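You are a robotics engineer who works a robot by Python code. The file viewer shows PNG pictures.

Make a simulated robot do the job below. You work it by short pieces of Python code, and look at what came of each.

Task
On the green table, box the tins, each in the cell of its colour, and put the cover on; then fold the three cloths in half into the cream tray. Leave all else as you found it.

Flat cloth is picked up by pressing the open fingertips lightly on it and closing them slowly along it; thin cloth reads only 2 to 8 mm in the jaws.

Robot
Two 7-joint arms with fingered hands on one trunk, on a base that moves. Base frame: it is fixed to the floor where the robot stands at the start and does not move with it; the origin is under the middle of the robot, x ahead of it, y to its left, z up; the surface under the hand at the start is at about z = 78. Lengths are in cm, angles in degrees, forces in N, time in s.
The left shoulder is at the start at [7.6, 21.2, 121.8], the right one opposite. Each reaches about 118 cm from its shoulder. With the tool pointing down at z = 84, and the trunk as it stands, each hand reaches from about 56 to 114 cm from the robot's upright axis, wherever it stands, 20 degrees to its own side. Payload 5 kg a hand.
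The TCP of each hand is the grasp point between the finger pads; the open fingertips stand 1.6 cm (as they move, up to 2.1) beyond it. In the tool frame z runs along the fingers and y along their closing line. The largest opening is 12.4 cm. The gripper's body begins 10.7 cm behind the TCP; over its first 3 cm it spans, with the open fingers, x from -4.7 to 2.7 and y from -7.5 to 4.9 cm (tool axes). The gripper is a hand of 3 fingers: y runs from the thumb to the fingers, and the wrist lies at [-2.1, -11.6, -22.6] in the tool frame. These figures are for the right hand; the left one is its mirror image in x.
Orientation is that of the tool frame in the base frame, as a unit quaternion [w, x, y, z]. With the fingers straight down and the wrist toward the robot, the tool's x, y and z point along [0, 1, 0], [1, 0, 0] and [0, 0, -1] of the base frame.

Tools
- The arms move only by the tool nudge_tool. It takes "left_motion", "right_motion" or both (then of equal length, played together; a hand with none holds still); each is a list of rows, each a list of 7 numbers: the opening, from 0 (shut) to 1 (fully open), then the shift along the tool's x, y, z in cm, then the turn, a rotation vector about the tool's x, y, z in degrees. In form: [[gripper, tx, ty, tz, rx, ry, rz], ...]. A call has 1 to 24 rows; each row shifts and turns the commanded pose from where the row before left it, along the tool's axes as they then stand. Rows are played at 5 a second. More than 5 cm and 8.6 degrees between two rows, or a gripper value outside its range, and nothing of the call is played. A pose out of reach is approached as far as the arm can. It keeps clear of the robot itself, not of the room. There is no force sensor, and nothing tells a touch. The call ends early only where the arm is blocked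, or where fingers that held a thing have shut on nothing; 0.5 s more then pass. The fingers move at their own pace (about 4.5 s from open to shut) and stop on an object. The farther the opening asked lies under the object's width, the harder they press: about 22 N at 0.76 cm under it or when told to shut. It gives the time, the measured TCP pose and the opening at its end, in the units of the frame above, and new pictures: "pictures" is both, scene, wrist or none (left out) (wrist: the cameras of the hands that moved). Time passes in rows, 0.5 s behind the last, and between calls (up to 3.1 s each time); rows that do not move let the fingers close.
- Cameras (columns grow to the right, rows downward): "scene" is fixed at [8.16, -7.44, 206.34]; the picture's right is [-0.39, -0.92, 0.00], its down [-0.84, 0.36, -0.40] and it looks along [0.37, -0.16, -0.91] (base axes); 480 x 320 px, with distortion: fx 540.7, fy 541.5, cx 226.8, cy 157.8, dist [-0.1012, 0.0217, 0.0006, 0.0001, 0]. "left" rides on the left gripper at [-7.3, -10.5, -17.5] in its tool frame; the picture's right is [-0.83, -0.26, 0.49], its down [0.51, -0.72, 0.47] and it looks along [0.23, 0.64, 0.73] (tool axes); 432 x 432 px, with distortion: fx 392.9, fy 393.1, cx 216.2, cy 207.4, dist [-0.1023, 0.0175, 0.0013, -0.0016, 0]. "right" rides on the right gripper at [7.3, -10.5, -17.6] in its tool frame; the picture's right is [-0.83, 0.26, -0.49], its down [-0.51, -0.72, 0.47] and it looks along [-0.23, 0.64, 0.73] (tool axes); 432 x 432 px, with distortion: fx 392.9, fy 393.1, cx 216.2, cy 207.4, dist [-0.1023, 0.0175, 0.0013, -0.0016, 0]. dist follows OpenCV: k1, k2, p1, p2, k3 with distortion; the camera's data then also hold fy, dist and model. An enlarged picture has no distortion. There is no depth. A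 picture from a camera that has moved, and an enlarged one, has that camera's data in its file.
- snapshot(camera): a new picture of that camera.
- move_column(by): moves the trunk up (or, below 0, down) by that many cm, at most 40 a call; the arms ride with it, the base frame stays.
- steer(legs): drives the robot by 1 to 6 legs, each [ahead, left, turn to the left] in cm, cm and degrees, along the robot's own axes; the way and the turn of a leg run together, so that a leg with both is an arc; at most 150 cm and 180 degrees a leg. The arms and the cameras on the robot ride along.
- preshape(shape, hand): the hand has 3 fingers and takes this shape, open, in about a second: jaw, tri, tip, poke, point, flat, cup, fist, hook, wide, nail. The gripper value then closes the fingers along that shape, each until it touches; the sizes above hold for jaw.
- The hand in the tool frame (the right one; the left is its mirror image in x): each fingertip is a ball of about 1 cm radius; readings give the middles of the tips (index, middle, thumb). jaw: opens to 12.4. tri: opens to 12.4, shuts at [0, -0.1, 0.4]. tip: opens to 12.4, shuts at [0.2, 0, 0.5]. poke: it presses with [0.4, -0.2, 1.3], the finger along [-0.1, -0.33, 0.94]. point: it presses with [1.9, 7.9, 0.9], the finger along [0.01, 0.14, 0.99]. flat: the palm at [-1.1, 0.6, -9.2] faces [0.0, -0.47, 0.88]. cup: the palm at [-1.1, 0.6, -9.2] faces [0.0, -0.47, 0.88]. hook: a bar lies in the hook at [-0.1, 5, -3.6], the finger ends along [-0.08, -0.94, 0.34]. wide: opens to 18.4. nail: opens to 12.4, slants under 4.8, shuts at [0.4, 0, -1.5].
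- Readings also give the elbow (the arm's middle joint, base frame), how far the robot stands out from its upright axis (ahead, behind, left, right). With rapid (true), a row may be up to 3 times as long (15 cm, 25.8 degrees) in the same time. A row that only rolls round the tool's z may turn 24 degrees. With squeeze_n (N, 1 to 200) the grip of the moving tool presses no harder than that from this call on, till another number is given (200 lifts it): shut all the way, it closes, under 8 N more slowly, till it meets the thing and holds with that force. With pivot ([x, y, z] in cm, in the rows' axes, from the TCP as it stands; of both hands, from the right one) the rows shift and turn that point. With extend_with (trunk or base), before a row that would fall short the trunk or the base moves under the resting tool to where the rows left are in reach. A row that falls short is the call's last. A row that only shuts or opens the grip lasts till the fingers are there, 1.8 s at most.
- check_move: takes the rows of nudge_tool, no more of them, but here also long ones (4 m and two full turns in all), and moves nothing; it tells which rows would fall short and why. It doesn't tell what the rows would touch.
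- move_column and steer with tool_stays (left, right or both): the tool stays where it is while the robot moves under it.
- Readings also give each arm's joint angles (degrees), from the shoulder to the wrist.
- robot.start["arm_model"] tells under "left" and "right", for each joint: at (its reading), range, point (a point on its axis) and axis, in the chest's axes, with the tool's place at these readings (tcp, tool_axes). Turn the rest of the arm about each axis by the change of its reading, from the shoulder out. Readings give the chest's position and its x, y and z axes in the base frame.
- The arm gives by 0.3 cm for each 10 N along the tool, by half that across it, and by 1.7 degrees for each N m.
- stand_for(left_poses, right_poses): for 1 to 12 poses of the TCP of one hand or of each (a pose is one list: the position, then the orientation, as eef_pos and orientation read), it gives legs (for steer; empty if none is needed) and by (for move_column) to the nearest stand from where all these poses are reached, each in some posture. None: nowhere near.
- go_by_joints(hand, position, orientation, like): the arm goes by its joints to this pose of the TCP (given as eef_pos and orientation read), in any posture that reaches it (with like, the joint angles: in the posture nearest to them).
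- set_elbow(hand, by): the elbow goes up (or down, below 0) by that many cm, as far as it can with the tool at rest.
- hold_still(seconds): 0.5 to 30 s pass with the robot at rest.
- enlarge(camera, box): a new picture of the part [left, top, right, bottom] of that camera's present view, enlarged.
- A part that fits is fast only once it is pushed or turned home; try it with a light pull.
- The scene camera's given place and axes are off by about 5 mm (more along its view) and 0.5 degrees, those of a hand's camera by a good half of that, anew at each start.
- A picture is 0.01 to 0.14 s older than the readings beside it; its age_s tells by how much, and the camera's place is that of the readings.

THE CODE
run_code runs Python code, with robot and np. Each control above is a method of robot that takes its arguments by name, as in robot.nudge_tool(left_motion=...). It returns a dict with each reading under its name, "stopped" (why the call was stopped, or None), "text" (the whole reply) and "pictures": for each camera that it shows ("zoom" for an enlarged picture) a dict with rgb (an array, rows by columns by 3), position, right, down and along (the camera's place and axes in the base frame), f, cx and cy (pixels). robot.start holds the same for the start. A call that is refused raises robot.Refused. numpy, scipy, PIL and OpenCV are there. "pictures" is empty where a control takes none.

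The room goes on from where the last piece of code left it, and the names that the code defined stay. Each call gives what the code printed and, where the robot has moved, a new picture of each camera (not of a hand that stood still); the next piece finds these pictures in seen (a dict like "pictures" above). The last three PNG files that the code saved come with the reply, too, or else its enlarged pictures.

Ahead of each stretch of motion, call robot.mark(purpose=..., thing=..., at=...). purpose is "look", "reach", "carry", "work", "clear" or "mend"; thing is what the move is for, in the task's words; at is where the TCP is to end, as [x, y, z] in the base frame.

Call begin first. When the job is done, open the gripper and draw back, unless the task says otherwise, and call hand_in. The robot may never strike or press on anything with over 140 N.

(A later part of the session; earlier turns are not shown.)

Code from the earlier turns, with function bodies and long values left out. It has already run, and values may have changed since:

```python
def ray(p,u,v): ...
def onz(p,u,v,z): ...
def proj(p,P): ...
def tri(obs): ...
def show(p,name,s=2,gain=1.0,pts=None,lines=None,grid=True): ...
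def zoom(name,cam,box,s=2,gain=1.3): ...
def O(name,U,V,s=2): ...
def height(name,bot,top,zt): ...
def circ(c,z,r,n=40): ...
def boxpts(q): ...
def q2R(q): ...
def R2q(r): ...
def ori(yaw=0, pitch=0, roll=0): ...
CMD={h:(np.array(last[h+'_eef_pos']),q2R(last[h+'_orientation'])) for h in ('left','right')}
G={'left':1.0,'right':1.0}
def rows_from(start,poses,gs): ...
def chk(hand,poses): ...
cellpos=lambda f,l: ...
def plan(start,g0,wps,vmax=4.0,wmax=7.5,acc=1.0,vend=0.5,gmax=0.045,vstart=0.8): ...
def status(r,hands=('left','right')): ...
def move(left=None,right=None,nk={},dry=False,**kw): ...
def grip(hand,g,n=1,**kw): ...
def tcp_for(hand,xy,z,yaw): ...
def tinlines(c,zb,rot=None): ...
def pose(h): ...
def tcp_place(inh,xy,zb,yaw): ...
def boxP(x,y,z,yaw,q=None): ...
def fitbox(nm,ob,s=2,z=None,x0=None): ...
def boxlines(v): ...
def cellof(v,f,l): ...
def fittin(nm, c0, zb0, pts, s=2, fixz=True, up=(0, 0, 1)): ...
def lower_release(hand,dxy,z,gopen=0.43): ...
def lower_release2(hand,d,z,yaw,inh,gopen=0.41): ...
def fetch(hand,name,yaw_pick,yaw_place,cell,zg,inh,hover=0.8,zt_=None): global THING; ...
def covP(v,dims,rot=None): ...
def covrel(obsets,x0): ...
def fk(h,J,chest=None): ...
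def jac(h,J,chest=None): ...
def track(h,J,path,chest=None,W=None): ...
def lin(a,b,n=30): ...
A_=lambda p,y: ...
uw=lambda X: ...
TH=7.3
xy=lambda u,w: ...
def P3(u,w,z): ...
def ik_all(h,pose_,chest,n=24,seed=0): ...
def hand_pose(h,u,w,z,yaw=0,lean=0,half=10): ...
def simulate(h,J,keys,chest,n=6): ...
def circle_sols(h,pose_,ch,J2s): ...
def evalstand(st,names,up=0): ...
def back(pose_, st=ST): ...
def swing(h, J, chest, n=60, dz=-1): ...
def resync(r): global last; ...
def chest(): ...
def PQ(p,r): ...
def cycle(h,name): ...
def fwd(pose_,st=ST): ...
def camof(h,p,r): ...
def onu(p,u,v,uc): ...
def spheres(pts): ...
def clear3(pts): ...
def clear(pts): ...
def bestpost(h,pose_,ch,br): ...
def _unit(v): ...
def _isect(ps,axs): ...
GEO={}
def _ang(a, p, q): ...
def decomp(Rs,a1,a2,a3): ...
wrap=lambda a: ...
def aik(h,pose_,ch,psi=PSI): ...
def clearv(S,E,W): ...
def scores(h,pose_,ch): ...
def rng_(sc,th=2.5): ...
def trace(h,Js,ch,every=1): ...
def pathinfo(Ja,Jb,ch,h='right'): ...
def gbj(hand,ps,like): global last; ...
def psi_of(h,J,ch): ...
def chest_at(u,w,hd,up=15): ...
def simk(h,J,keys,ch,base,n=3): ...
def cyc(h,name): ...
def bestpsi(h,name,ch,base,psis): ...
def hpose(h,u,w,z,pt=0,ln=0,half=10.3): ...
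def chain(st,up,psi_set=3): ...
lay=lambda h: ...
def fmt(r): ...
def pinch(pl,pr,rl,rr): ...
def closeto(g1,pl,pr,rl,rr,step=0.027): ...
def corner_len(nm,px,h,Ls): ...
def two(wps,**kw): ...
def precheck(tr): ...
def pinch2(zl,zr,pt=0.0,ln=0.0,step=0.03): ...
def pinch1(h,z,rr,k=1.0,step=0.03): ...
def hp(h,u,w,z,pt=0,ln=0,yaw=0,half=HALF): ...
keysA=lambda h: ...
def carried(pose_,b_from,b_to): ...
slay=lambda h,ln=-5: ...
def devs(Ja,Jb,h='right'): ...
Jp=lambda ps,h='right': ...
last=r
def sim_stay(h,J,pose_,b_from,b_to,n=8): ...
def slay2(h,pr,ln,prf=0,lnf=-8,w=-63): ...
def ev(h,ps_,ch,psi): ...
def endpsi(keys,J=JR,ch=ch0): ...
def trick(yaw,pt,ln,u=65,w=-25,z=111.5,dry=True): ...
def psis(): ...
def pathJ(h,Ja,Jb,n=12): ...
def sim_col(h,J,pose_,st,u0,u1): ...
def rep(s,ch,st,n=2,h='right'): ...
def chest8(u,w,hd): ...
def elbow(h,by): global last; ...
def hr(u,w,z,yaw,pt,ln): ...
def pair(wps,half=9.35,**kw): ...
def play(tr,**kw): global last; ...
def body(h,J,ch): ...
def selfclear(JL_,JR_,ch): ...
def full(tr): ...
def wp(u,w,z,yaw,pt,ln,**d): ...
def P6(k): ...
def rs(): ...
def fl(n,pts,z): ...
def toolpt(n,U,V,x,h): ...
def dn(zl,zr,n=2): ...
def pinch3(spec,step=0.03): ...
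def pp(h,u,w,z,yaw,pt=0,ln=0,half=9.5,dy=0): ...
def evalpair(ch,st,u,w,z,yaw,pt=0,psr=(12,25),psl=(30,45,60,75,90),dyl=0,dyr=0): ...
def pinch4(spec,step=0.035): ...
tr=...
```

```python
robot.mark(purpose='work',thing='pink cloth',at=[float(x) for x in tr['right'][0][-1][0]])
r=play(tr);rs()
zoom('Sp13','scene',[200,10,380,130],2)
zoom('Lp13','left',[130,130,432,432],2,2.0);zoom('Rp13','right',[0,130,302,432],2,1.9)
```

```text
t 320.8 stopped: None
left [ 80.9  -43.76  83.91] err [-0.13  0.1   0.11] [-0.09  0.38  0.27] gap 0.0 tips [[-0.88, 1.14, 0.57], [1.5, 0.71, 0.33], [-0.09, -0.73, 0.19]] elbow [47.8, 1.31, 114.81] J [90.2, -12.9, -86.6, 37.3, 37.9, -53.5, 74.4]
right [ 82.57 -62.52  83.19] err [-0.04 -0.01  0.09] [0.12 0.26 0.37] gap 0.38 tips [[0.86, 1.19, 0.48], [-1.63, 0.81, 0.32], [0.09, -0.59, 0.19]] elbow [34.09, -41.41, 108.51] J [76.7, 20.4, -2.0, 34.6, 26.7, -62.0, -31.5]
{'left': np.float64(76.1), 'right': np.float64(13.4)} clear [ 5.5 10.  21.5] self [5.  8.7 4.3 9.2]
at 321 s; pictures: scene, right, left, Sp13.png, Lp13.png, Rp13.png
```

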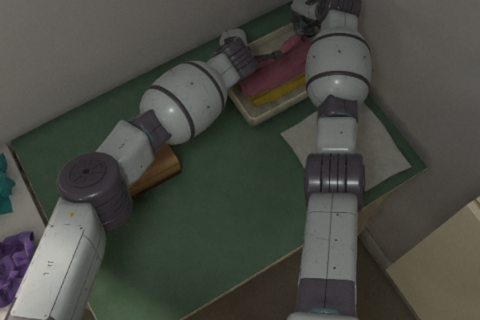

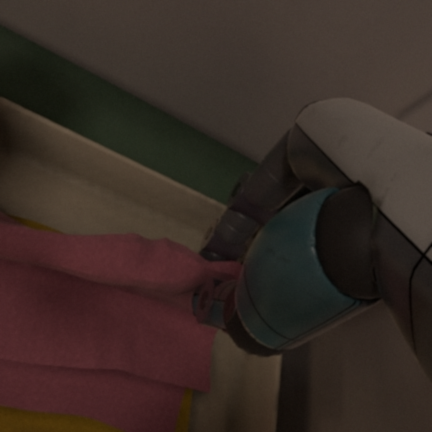

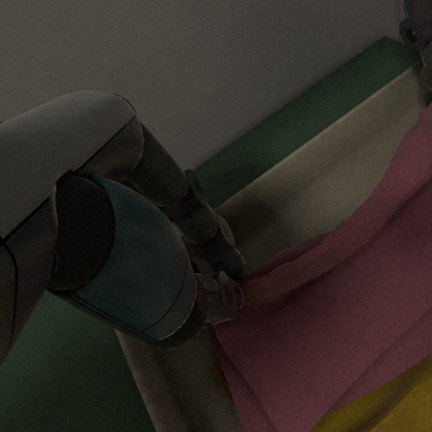

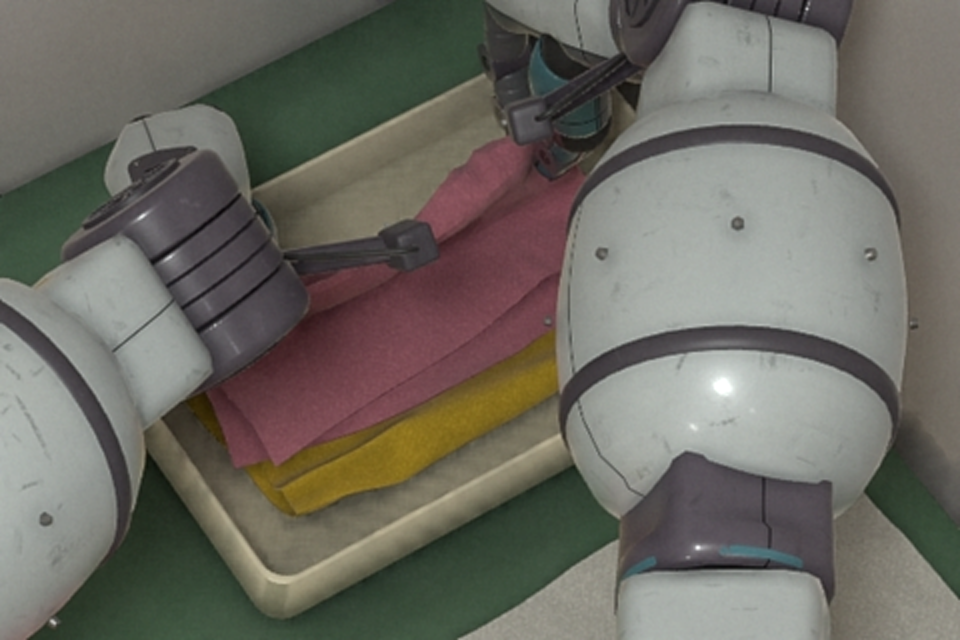

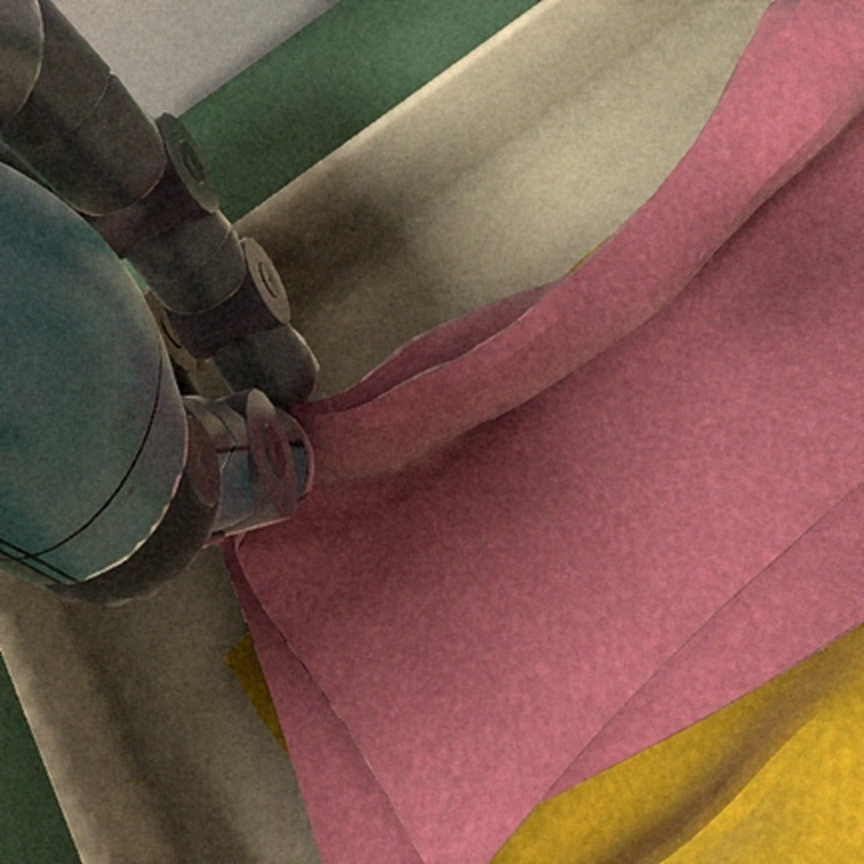

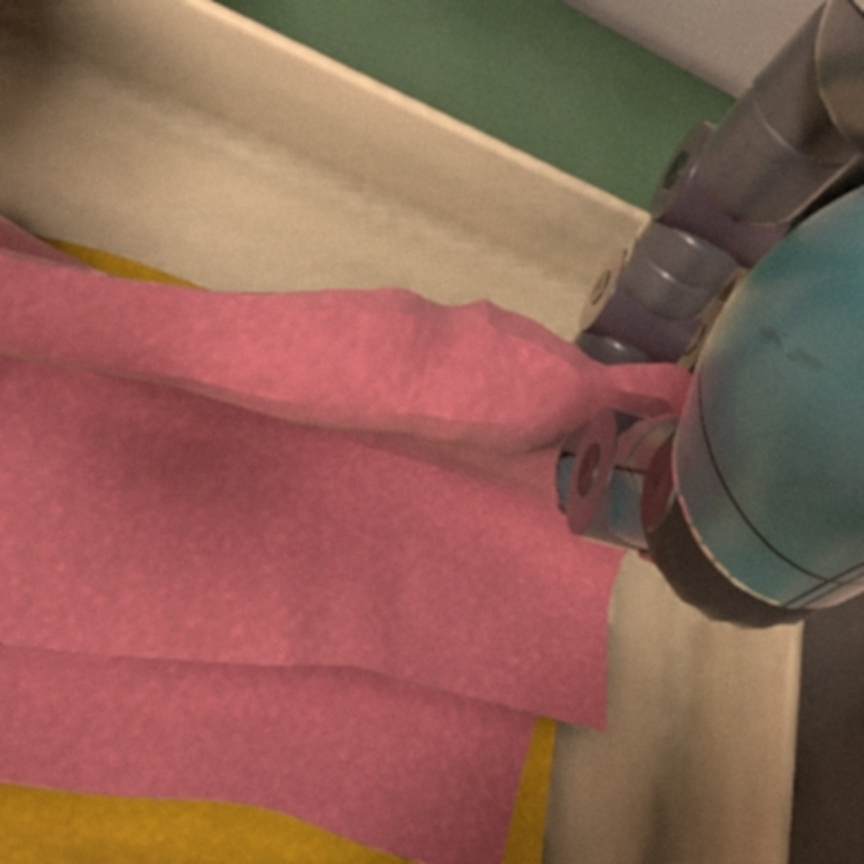

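```python
print('S lower',fl('Sp13',[(233,467),(268,460),(400,413),(555,330)],80),'upper',fl('Sp13',[(275,465),(345,418),(480,335),(560,270)],80.3))
print('R upper',fl('Rp13',[(0,643),(350,667),(606,730)],79.8),'lower',fl('Rp13',[(0,780),(240,803),(410,860),(535,715),(503,860)],79.5),'yellow side',fl('Rp13',[(556,725),(545,860)],79))
print('L upper',fl('Lp13',[(490,862),(600,735),(860,488)],80.6),'lower',fl('Lp13',[(545,797),(860,625)],80.3),'sides',fl('Lp13',[(318,860),(425,860),(240,545)],80.3))
```

```text
S lower [(68.7, -49.5), (68.1, -51.3), (67.1, -58.6), (67.3, -68.4)] upper [(67.6, -51.3), (68.1, -55.9), (68.9, -64.7), (70.2, -70.5)]
R upper [(67.9, -63.6), (69.0, -69.4), (69.2, -75.0)] lower [(66.1, -64.5), (66.5, -68.3), (66.2, -71.6), (69.1, -73.5), (66.5, -73.5)] yellow side [(69.1, -74.3), (66.7, -74.6)]
L upper [(66.7, -53.2), (67.2, -56.0), (67.8, -62.7)] lower [(67.1, -54.6), (66.1, -60.9)] sides [(68.5, -50.5), (67.4, -52.2), (74.6, -52.2)]
at 321 s; pictures: none, as the robot has not moved
```

```python
print(CMD,G)
rs()
zoom('a','scene',[200,10,380,130],4,1.0) if False else None
```

```text
{'left': (array([ 81.03, -43.86,  83.8 ]), Rotation.from_matrix(array([[ 0.14,  0.99,  0.01],
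                            [ 0.98, -0.13, -0.18],
                            [-0.17,  0.03, -0.98]]))), 'right': (array([ 82.61, -62.51,  83.1 ]), Rotation.from_matrix(array([[ 0.03,  1.  , -0.07],
                            [ 1.  , -0.03, -0.05],
                            [-0.05, -0.07, -1.  ]])))} {'left': np.float64(0.0), 'right': np.float64(0.0)}
{'left': np.float64(76.1), 'right': np.float64(13.4)} clear [ 5.5 10.  21.5] self [5.  8.7 4.3 9.2]
at 321 s; pictures: none, as the robot has not moved
```

```python
zoom('a','scene',[200,10,380,130],2,1.3)
zoom('b','left',[130,130,432,432],2,1.3)
zoom('c','right',[0,130,302,432],2,1.3)
```

```text
at 321 s; pictures: a.png, b.png, c.png
```

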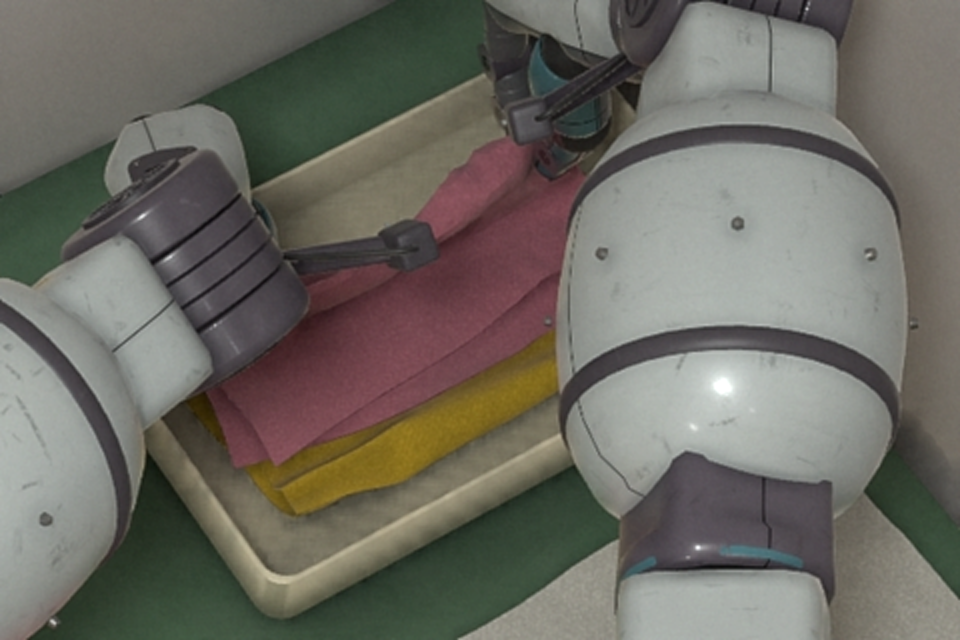

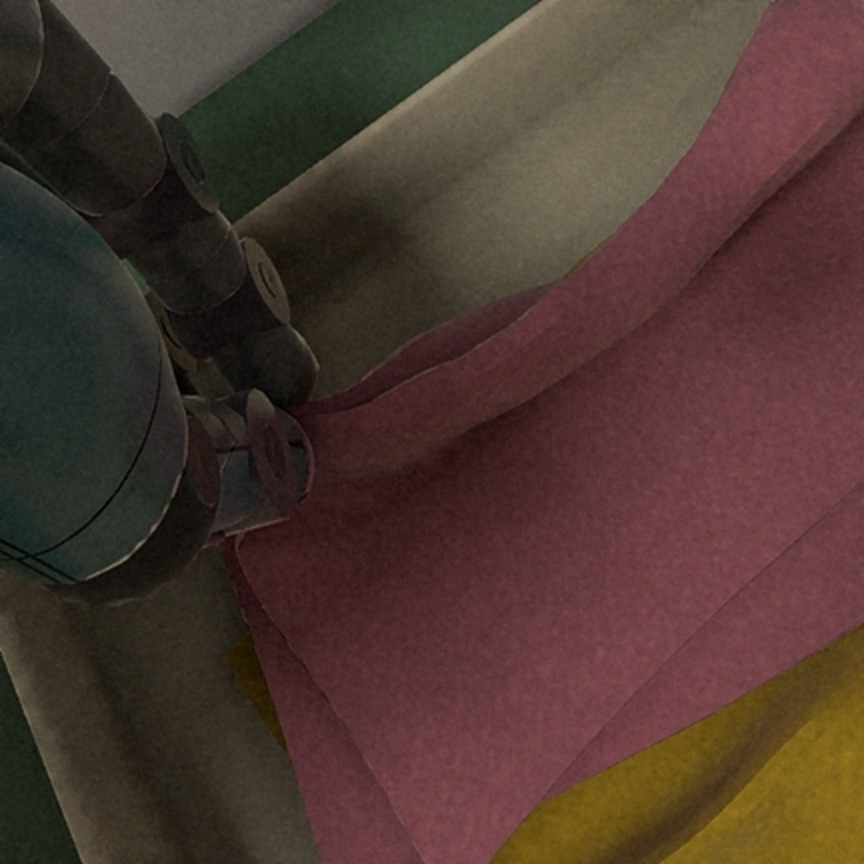

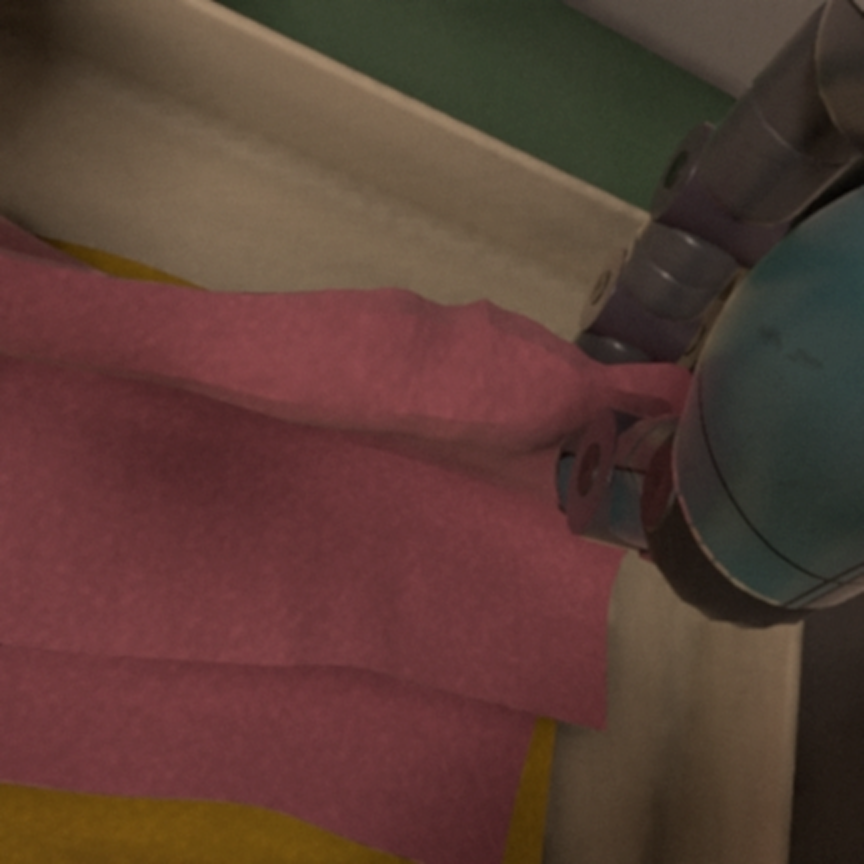

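```python
print(fl('a',[(0,195),(200,97),(400,2)],78))
for dp in (-10,-20):
    tr=move(left=[wp(75.3,-53.8,83.6,-15,2+dp,-10)],right=[wp(74.5,-72.5,83.0,-9,-4+dp,-3)],dry=True);full(tr)
```

```text
[(90.7, -47.9), (90.9, -60.7), (90.9, -73.8)]
rows 4
left err 10.79 clear [31.9 43.8 22.1] lim [ 76.   1.  61.   1. 109.  62. 101.] end psi -111 elbow [ 44. -11.] 119.0
right err 13.00 clear [ 5.3  8.1 17. ] lim [ 83.  42. 139.  15. 138.  48. 139.] end psi 15 elbow [ 36. -45.] 126.0
self (Lcam-Rarm,Rcam-Larm,cams,arms) min [4.8 7.1 2.1 8.6] end [14.5 16.5  9.9 17.6]
every row is in reach

rows 6
left err 174.52 clear [32.1 44.9 22.1] lim [1. 1. 1. 1. 1. 1. 1.] end psi 148 elbow [-36.  20.] 130.0
right err 109.31 clear [-12.2   1.1  21. ] lim [  1.   1.  74.   1. 100.   1.   1.] end psi 105 elbow [ 28. -53.] 133.0
self (Lcam-Rarm,Rcam-Larm,cams,arms) min [4.8 8.3 3.9 8.7] end [112.4 103.4 148.3  77.9]
left hand would fall short: row 4 (row 4: joint 2 at its end (1 is at the shoulder); short by 0.2 cm and 5.0 degrees; the last pose is in reach with the trunk moved by -10.0 cm; with extend_with the robot looks for a place from which the rows are in reach)
right hand would fall short: row 3, 4, 5 (row 3: the arm is stretched; short by 0.2 cm and 4.0 degrees; the last pose is in reach with the trunk moved by -15.0 cm; with extend_with the robot looks for a place from which the rows are in reach)
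at 321 s; pictures: scene
```

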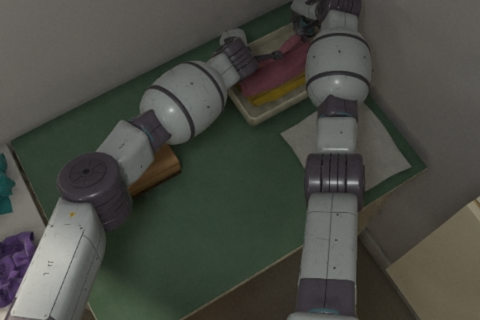

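```python
tr=move(left=[wp(76.2,-54.1,85.0,-15,2,-10,g=0.33)],right=[wp(75.2,-72.6,84.3,-9,-3,-3,g=0.33)],gmax=0.05,dry=True);full(tr)
robot.mark(purpose='clear',thing='pink cloth',at=[float(x) for x in P3(76.2,-54.1,85.0)])
play(tr);rs()
zoom('a','scene',[200,10,380,130],2,1.3)
zoom('b','left',[130,130,432,432],2,1.3)
zoom('c','right',[0,130,302,432],2,1.3)
```

```text
rows 10
left err 0.00 clear [32.4 44.8 21.8] lim [ 79.   8.  60.  31. 125.  62.  98.] end psi 76 elbow [47. -6.] 116.0
right err 0.00 clear [ 5.6 10.  21.4] lim [ 92.  43. 145.  31. 137.  53. 141.] end psi 13 elbow [ 29. -45.] 110.0
self (Lcam-Rarm,Rcam-Larm,cams,arms) min [4.9 8.3 3.7 9. ] end [5.1 8.3 3.7 9.2]
every row is in reach

t 323.3 stopped: None
left [ 82.27 -43.92  85.19] err [-0.19  0.06  0.19] [-0.02  0.29  0.27] gap 4.09 tips [[-0.83, 2.96, 0.45], [1.5, 2.99, 0.5], [0.2, -3.07, 0.29]] elbow [47.41, 0.09, 115.71] J [91.2, -14.5, -85.3, 33.4, 39.2, -52.5, 71.4]
right [ 83.75 -62.53  84.42] err [-0.07 -0.07  0.12] [0.21 0.04 0.24] gap 3.97 tips [[0.85, 2.97, 0.52], [-1.53, 2.96, 0.45], [-0.06, -3.07, 0.28]] elbow [35.02, -41.38, 109.8] J [78.6, 20.0, -1.9, 32.4, 26.9, -60.9, -32.0]
{'left': np.float64(75.5), 'right': np.float64(12.5)} clear [ 5.4 10.8 22.8] self [5.1 8.4 3.8 9.2]
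at 323 s; pictures: scene, right, left, a.png, b.png, c.png
```

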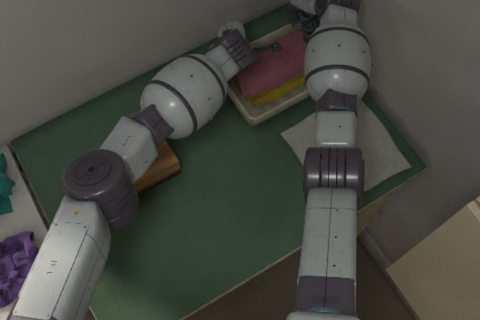

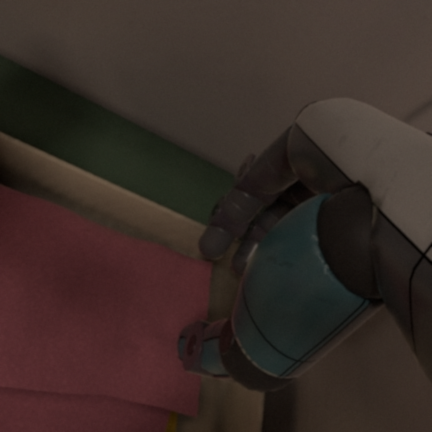

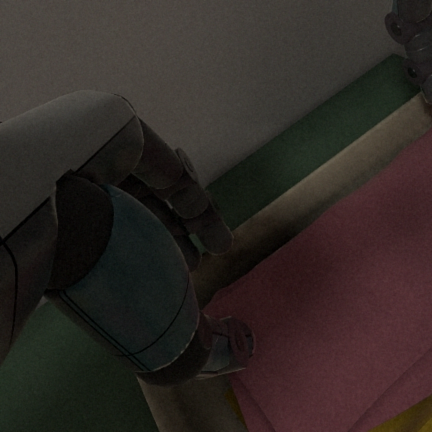

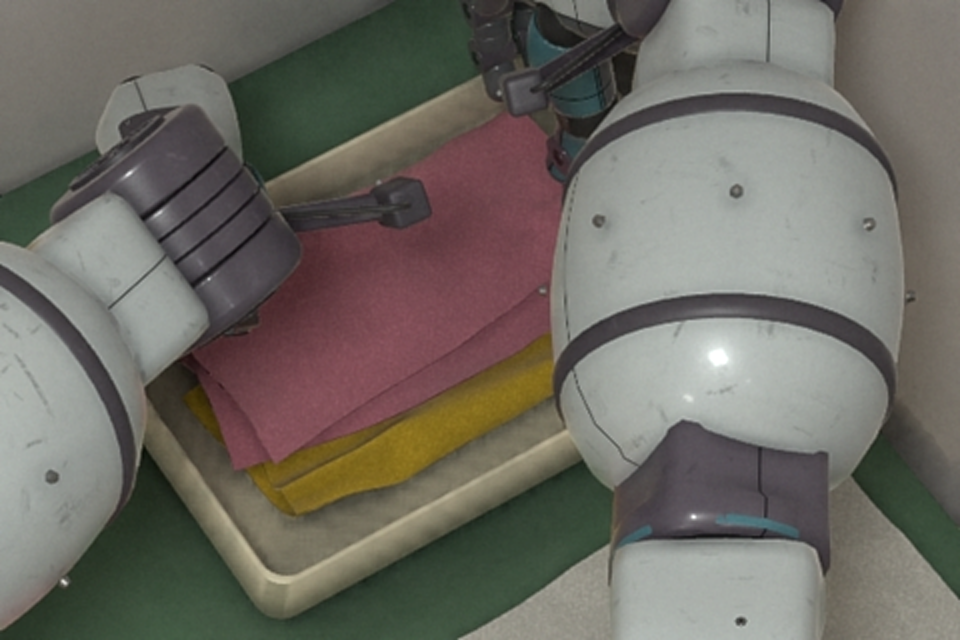

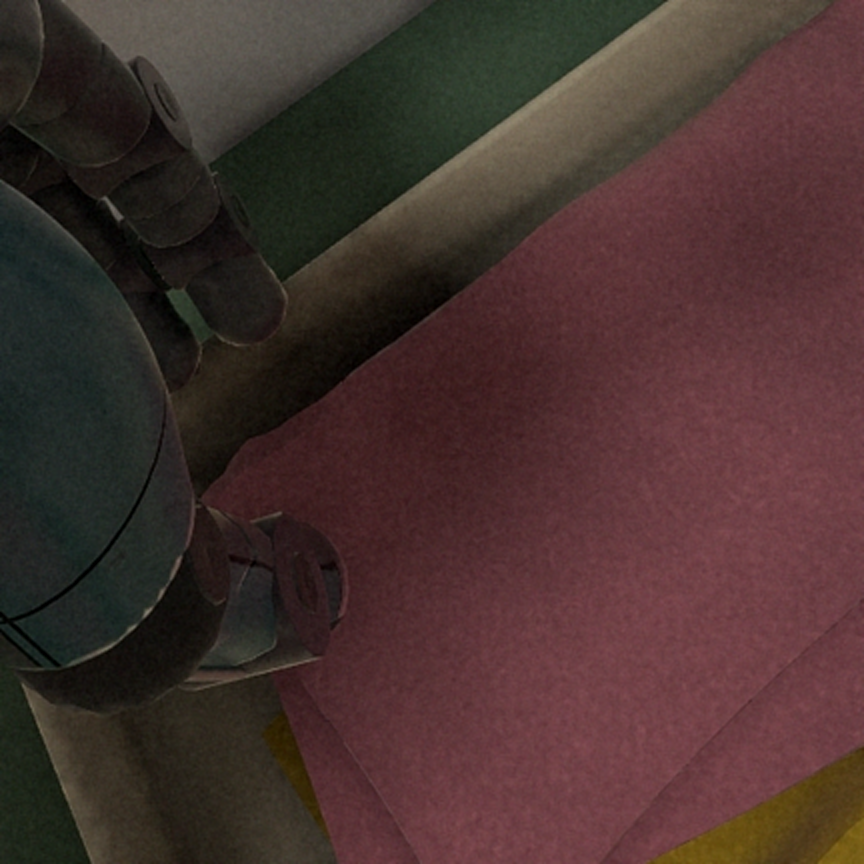

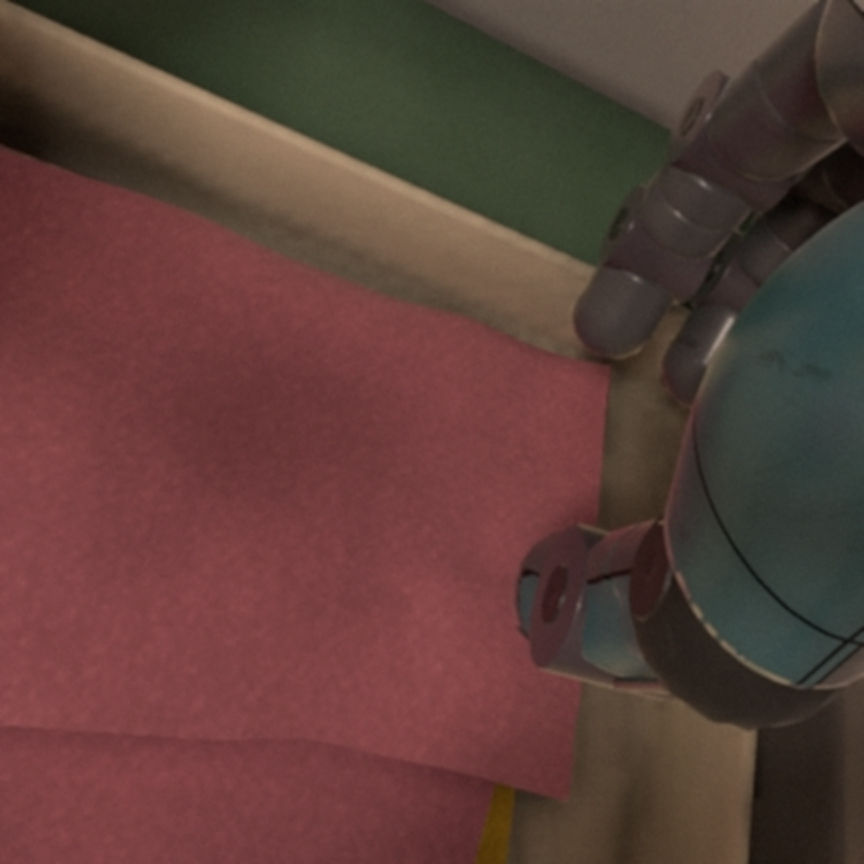

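```python
for z in (79.5,80.3):
    print(z,'upper edge',fl('c',[(0,726),(300,741),(440,770),(568,800)],z),'fold',fl('c',[(0,147),(400,303),(609,366)],z))
    print(z,'scene upper',fl('a',[(273,463),(400,385),(540,290)],z),'lower',fl('a',[(233,469),(400,405),(548,332)],z),'fold',fl('a',[(300,215),(400,170),(515,110)],z))
ch=chest()
for w in (-55.5,-50,-45):
  for yaw in (0,-15,-30):
    for ln in (0,-10,-20):
        out=[]
        for ps in (45,60,76,90):
            e=ev('left',[(P3(42,w,79.8),ori(TH+yaw,1,ln))] if False else (P3(42,w,79.8),ori(TH+yaw,1,ln)),ch,ps)
            out.append(None if e is None else (int(e[0].min()),int(e[0].argmin())+1))
        print(w,yaw,ln,out)
```

```text
79.5 upper edge [(68.1, -64.3), (69.0, -69.4), (69.1, -72.3), (69.2, -75.3)] fold [(78.2, -59.6), (78.4, -68.6), (79.1, -74.3)]
79.5 scene upper [(68.1, -51.6), (68.8, -59.7), (70.0, -69.3)] lower [(68.8, -49.6), (67.8, -59.1), (67.6, -68.2)] fold [(80.5, -60.8), (80.3, -67.0), (80.5, -74.6)]
80.3 upper edge [(68.1, -64.3), (68.9, -69.2), (69.0, -72.0), (69.1, -74.9)] fold [(77.8, -59.7), (78.0, -68.4), (78.6, -73.9)]
80.3 scene upper [(67.7, -51.3), (68.4, -59.4), (69.6, -68.9)] lower [(68.4, -49.3), (67.4, -58.8), (67.2, -67.9)] fold [(80.1, -60.5), (79.8, -66.6), (80.0, -74.2)]
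-55.5 0 0 [(-1, 2), (0, 2), (-1, 2), (-2, 2)]
-55.5 0 -10 [(3, 2), (4, 2), (4, 2), (2, 2)]
-55.5 0 -20 [(8, 2), (9, 2), (8, 2), (6, 2)]
-55.5 -15 0 [(2, 2), (3, 2), (3, 2), (1, 2)]
-55.5 -15 -10 [(8, 2), (9, 2), (8, 2), (6, 2)]
-55.5 -15 -20 [(12, 2), (13, 2), (13, 2), (11, 2)]
-55.5 -30 0 [(6, 2), (8, 2), (7, 2), (5, 2)]
-55.5 -30 -10 [(11, 2), (12, 2), (12, 2), (10, 2)]
-55.5 -30 -20 [(15, 2), (17, 2), (16, 2), (14, 2)]
-50 0 0 [(5, 2), (6, 2), (6, 2), (4, 2)]
-50 0 -10 [(10, 2), (11, 2), (10, 2), (8, 2)]
-50 0 -20 [(15, 2), (16, 2), (15, 2), (12, 2)]
-50 -15 0 [(10, 2), (11, 2), (10, 2), (8, 2)]
-50 -15 -10 [(14, 2), (15, 2), (15, 2), (13, 2)]
-50 -15 -20 [(19, 2), (20, 2), (19, 2), (17, 2)]
-50 -30 0 [(13, 2), (14, 2), (14, 2), (12, 2)]
-50 -30 -10 [(18, 2), (19, 2), (19, 2), (16, 2)]
-50 -30 -20 [(22, 2), (23, 2), (23, 2), (21, 2)]
-45 0 0 [(9, 6), (10, 6), (12, 2), (10, 2)]
-45 0 -10 [(15, 6), (16, 6), (16, 2), (14, 2)]
-45 0 -20 [(20, 2), (21, 2), (20, 2), (18, 2)]
-45 -15 0 [(15, 2), (17, 2), (16, 2), (14, 2)]
-45 -15 -10 [(20, 2), (21, 2), (20, 2), (18, 2)]
-45 -15 -20 [(24, 2), (26, 2), (25, 2), (22, 2)]
-45 -30 0 [(19, 2), (20, 2), (20, 2), (17, 2)]
-45 -30 -10 [(23, 2), (25, 2), (24, 2), (22, 2)]
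-45 -30 -20 [(27, 2), (29, 2), (29, 2), (26, 2)]
at 323 s; pictures: none, as the robot has not moved
```

```python
ch=chest()
for w in (-45.3,-50,-53,-55.5,-58):
  for yaw in (0,-10,-20):
    out=[]
    for (u,z,pt) in ((41.1,79,1.2),(41.1,86,1.2),(49,95,0)):
      for ps in (10,16):
        e=ev('right',(P3(u,w,z),ori(TH+yaw,pt,0)),ch,ps)
        out.append(None if e is None else (round(float(e[1][1]),1),int(e[0].min())))
    print(w,yaw,out)
p=zoom('d','scene',[260,80,440,220],2,1.3)
```

```text
-45.3 0 [(8.6, 25), (7.3, 25), (8.0, 19), (6.7, 19), (10.4, 11), (8.0, 14)]
-45.3 -10 [(10.1, 23), (8.8, 23), (9.5, 17), (8.1, 17), (11.4, 12), (9.1, 14)]
-45.3 -20 [(11.6, 21), (10.2, 21), (11.0, 16), (9.6, 16), (12.6, 12), (10.1, 14)]
-50 0 [(5.4, 28), (4.1, 29), (5.0, 20), (3.6, 23), (8.1, 12), (5.6, 15)]
-50 -10 [(6.8, 27), (5.5, 27), (6.3, 22), (4.9, 22), (8.9, 13), (6.6, 16)]
-50 -20 [(8.3, 25), (7.0, 25), (7.7, 20), (6.4, 20), (10.0, 14), (7.7, 15)]
-53 0 [(3.5, 27), (2.2, 30), (3.2, 19), (1.9, 23), (6.5, 13), (4.0, 16)]
-53 -10 [(4.7, 30), (3.5, 30), (4.3, 22), (3.0, 25), (7.5, 14), (5.1, 16)]
-53 -20 [(6.2, 28), (4.9, 28), (5.7, 23), (4.4, 23), (8.6, 14), (6.1, 16)]
-55.5 0 [(2.1, 27), (0.8, 30), (2.0, 19), (0.7, 23), (5.3, 13), (2.8, 16)]
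-55.5 -10 [(3.2, 30), (1.9, 32), (2.9, 22), (1.6, 25), (6.2, 15), (3.8, 17)]
-55.5 -20 [(4.6, 30), (3.3, 30), (4.2, 24), (2.9, 25), (7.3, 15), (4.8, 17)]
-58 0 [(1.0, 27), (-0.2, 30), (1.0, 20), (-0.6, 23), (4.0, 14), (1.6, 17)]
-58 -10 [(1.8, 30), (0.6, 33), (1.7, 22), (0.4, 25), (5.0, 15), (2.5, 18)]
-58 -20 [(3.0, 33), (1.8, 33), (2.8, 25), (1.5, 27), (6.0, 16), (3.6, 18)]
at 323 s; pictures: d.png
```

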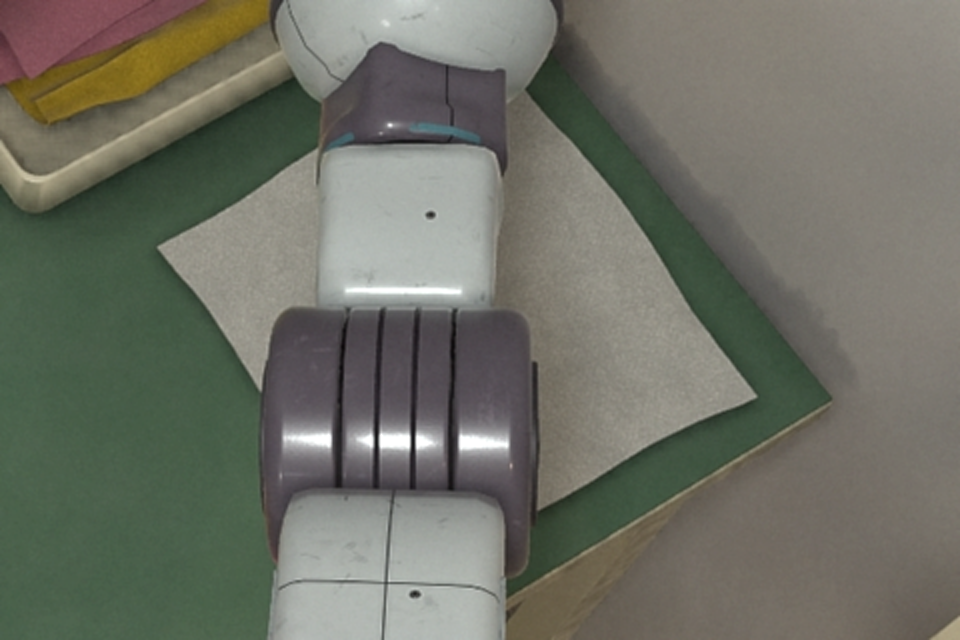

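```python
tr=move(left=[wp(74.5,-52.5,91.5,-15,4,-10,rad=4),wp(60,-32,95,-10,8,-5,rad=10),wp(44,-7,92,-2,2,1,g=0.6)],dry=True)
N=len(tr['left'][0])
pl=plan(CMD['right'],G['right'],[wp(74.1,-71.9,83.5,-9,5,-1,rad=1),wp(74.0,-71.8,81.4,-9,6,0,v=0.6)])
print(pl[0],N)
ps,gs=pl[1](pl[0]+1)
k=N-len(ps)
tr['right']=([CMD['right']]*k+ps,[G['right']]*k+gs)
full(tr)
```

```text
rows 19
7 19
left err 0.43 clear [32.7 39.7 24. ] lim [ 76.  10.  51.   4. 126.   1.  55.] end psi 79 elbow [56. 32.] 113.0
right err 0.02 clear [ 5.6  7.5 16.2] lim [ 92.  43. 144.  31. 130.  54. 138.] end psi 11 elbow [ 25. -44.] 103.0
self (Lcam-Rarm,Rcam-Larm,cams,arms) min [3.7 8.6 4.3 9.1] end [21.4 53.8 53.7 28. ]
every row is in reach
at 323 s; pictures: scene
```

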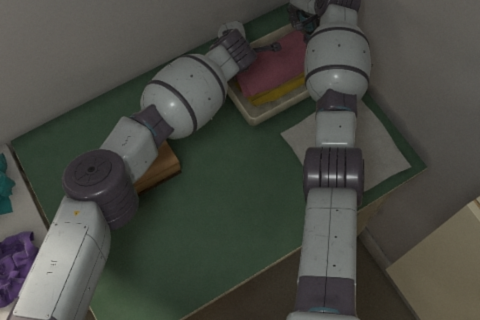

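```python
tr=move(left=[wp(74.5,-52.5,91.5,-15,4,-10,rad=4),wp(62,-32,95,-10,12,-5,rad=10),wp(50,-9,93,-2,16,1,g=0.6)],dry=True)
N=len(tr['left'][0]);k=N-len(ps)
tr['right']=([CMD['right']]*(k-4)+pl[1](len(ps)+4)[0],[G['right']]*N)
full(tr)
```

```text
rows 18
left err 1.43 clear [32.7 40.4 24. ] lim [ 76.  10.  44.   8. 126.   1.  56.] end psi 84 elbow [57. 30.] 115.0
right err 0.02 clear [ 5.6  7.5 16.2] lim [ 92.  43. 144.  31. 130.  54. 138.] end psi 11 elbow [ 25. -44.] 103.0
self (Lcam-Rarm,Rcam-Larm,cams,arms) min [3.7 8.6 4.3 9.1] end [19.7 50.6 50.7 26. ]
every row is in reach
at 323 s; pictures: scene
```

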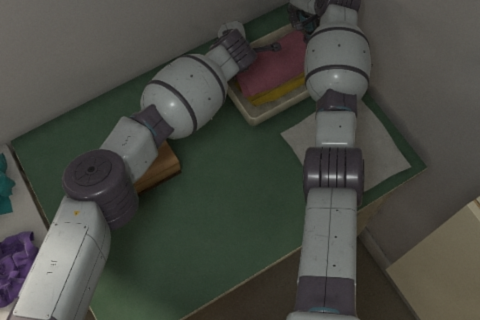

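```python
ch=chest()
for (u,w,z) in ((50,-9,93),(45,-9,88),(42,-9,86),(42,-9,83)):
  for yaw,pt,ln in ((-2,2,1),(-2,14,1),(-2,2,-12),(-20,2,-12),(-20,10,0),(20,10,0),(20,10,-10)):
    out=[]
    for ps_ in (60,76,90):
        e=ev('left',(P3(u,w,z),ori(TH+yaw,pt,ln)),ch,ps_)
        out.append(None if e is None else (int(e[0].min()),int(e[0].argmin())+1))
    print((u,w,z),(yaw,pt,ln),out)
print(GEO['left']['lo'],GEO['left']['hi'])
```

```text
(50, -9, 93) (-2, 2, 1) [(-2, 6), (3, 6), (9, 4)]
(50, -9, 93) (-2, 14, 1) [(-3, 6), (-2, 6), (1, 6)]
(50, -9, 93) (-2, 2, -12) [(5, 4), (5, 4), (5, 4)]
(50, -9, 93) (-20, 2, -12) [(5, 4), (5, 4), (5, 4)]
(50, -9, 93) (-20, 10, 0) [(4, 4), (4, 4), (4, 4)]
(50, -9, 93) (20, 10, 0) [(-19, 6), (-14, 6), (-6, 6)]
(50, -9, 93) (20, 10, -10) [(-11, 6), (-8, 6), (-2, 6)]
(45, -9, 88) (-2, 2, 1) [(-1, 6), (2, 6), (8, 6)]
(45, -9, 88) (-2, 14, 1) [(-5, 6), (-4, 6), (-1, 6)]
(45, -9, 88) (-2, 2, -12) [(4, 4), (4, 4), (4, 4)]
(45, -9, 88) (-20, 2, -12) [(4, 4), (4, 4), (4, 4)]
(45, -9, 88) (-20, 10, 0) [(4, 4), (4, 4), (4, 4)]
(45, -9, 88) (20, 10, 0) [(-19, 6), (-14, 6), (-7, 6)]
(45, -9, 88) (20, 10, -10) [(-12, 6), (-10, 6), (-4, 6)]
(42, -9, 86) (-2, 2, 1) [(-2, 6), (1, 6), (7, 6)]
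(42, -9, 86) (-2, 14, 1) [(-7, 6), (-6, 6), (-3, 6)]
(42, -9, 86) (-2, 2, -12) [(4, 4), (4, 4), (4, 4)]
(42, -9, 86) (-20, 2, -12) [(3, 4), (3, 4), (3, 4)]
(42, -9, 86) (-20, 10, 0) [(4, 4), (4, 4), (4, 4)]
(42, -9, 86) (20, 10, 0) [(-20, 6), (-15, 6), (-7, 6)]
(42, -9, 86) (20, 10, -10) [(-14, 6), (-11, 6), (-5, 6)]
(42, -9, 83) (-2, 2, 1) [(0, 6), (3, 6), (8, 6)]
(42, -9, 83) (-2, 14, 1) [(-4, 6), (-4, 6), (-1, 6)]
(42, -9, 83) (-2, 2, -12) [(7, 4), (7, 4), (7, 4)]
(42, -9, 83) (-20, 2, -12) [(6, 4), (6, 4), (6, 4)]
(42, -9, 83) (-20, 10, 0) [(6, 4), (6, 4), (6, 4)]
(42, -9, 83) (20, 10, 0) [(-17, 6), (-13, 6), (-6, 6)]
(42, -9, 83) (20, 10, -10) [(-10, 6), (-8, 6), (-4, 6)]
[ -66.  -23. -147.    2. -164. -115. -172.] [170. 147. 147. 144. 164. 115. 172.]
at 323 s; pictures: none, as the robot has not moved
```

```python
tr=move(left=[wp(74.5,-52.5,91.5,-15,4,-10,rad=4),wp(65,-33,95,-16,3,-8,rad=10),wp(57,-15,94,-17,2,-6,g=0.6)],dry=True)
N=len(tr['left'][0]);pr,gr=pl[1](12)
tr['right']=([CMD['right']]*(N-12)+pr,[G['right']]*N)
full(tr)
o=track('left',last['left_joint angles'],tr['left'][0],chest())
if max(x[2] for x in o)<0.05:
    robot.mark(purpose='reach',thing='pink cloth',at=[float(x) for x in P3(74.0,-71.8,81.4)])
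    play(tr);rs()
    zoom('a','scene',[200,10,380,130],2,1.3)
    zoom('c','right',[0,130,302,432],2,1.3)
```

```text
rows 16
left err 0.01 clear [32.7 45.5 24. ] lim [ 76.  10.  58.  18. 126.  30.  78.] end psi 83 elbow [56. 36.] 117.0
right err 0.02 clear [ 5.6  7.5 16.2] lim [ 92.  43. 144.  31. 130.  54. 138.] end psi 11 elbow [ 25. -44.] 103.0
self (Lcam-Rarm,Rcam-Larm,cams,arms) min [3.9 8.6 4.4 9.1] end [24.7 44.5 46.6 31.1]
every row is in reach

t 327.1 stopped: None
left [58.18 -7.66 94.27] err [-0.26 -0.02  0.27] [0.08 0.12 0.38] gap 7.16 tips [[-0.92, 4.55, 0.52], [1.59, 4.7, 0.51], [-0.05, -4.78, 0.29]] elbow [51.72, 42.71, 117.91] J [91.9, 38.7, -90.3, 126.3, 32.1, -85.4, 95.4]
right [ 82.49 -61.9   81.57] err [-0.03 -0.08  0.17] [-0.09  0.17  0.32] gap 4.0 tips [[0.85, 2.97, 0.52], [-1.53, 2.96, 0.45], [-0.06, -3.07, 0.28]] elbow [30.59, -41.0, 103.39] J [68.7, 20.4, 3.3, 43.5, 33.6, -56.9, -34.6]
{'left': np.float64(83.4), 'right': np.float64(11.5)} clear [ 5.7  7.6 16.4] self [24.5 44.7 46.7 30.9]
at 327 s; pictures: scene, right, left, a.png, c.png
```

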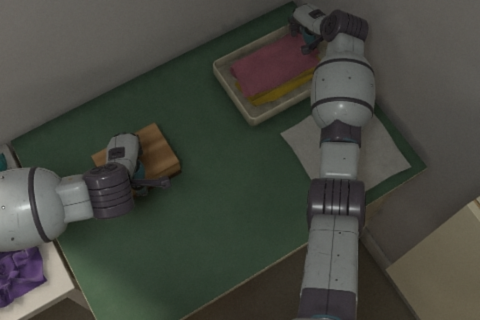

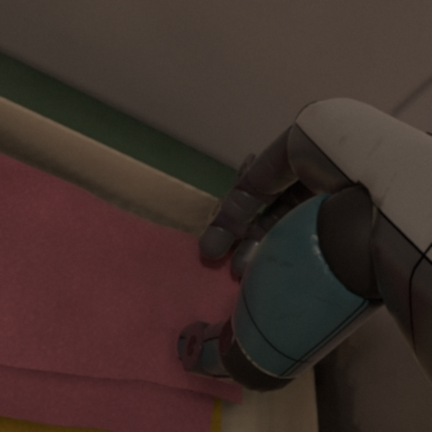

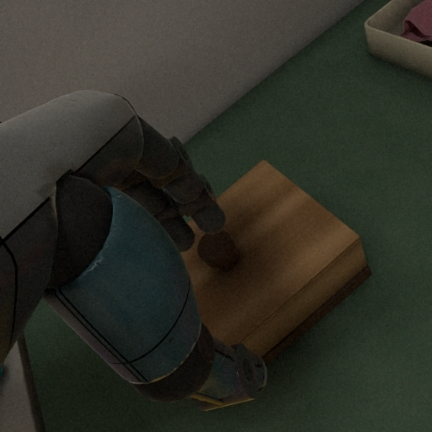

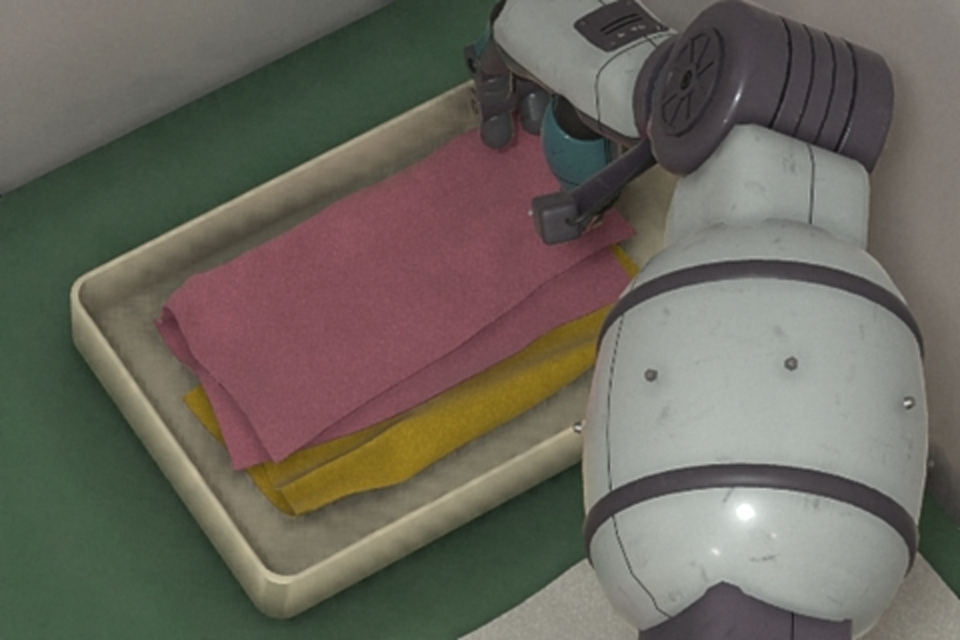

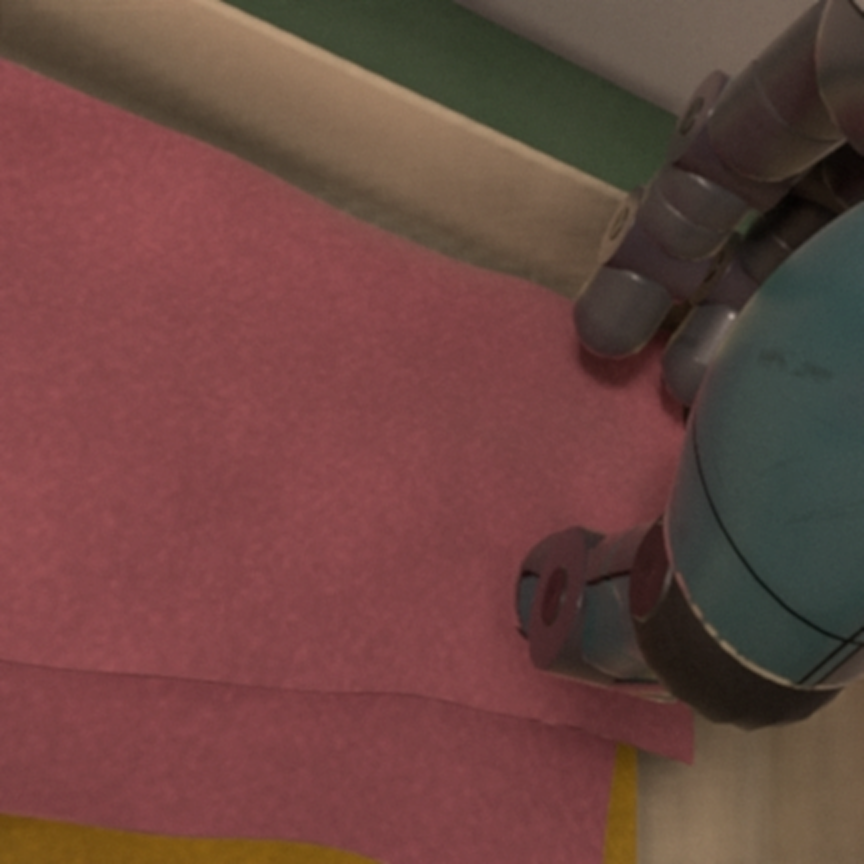

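```python
robot.mark(purpose='work',thing='pink cloth',at=[float(x) for x in P3(72.6,-71.3,80.9)])
tr=move(right=[wp(74.0,-71.8,80.9,-9,6,0,rad=0,v=0.3),wp(72.6,-71.3,80.9,-9,6,0,v=0.4)],vstart=0.3,vend=0.3);rs()
zoom('a','scene',[200,10,380,130],2,1.3)
zoom('c','right',[0,130,302,432],2,1.3)
```

```text
rows 6
t 328.6 stopped: None
right [ 80.96 -61.59  81.02] err [-0.11 -0.09  0.12] [-0.09  0.17  0.32] gap 4.0 tips [[0.85, 2.97, 0.52], [-1.53, 2.96, 0.45], [-0.06, -3.07, 0.28]] elbow [28.94, -40.89, 101.5] J [65.5, 20.8, 3.8, 48.2, 33.8, -58.3, -33.4]
{'left': np.float64(83.4), 'right': np.float64(12.4)} clear [ 6.1  6.4 14.6] self [25.8 44.1 45.9 32.1]
at 329 s; pictures: scene, right, a.png, c.png
```

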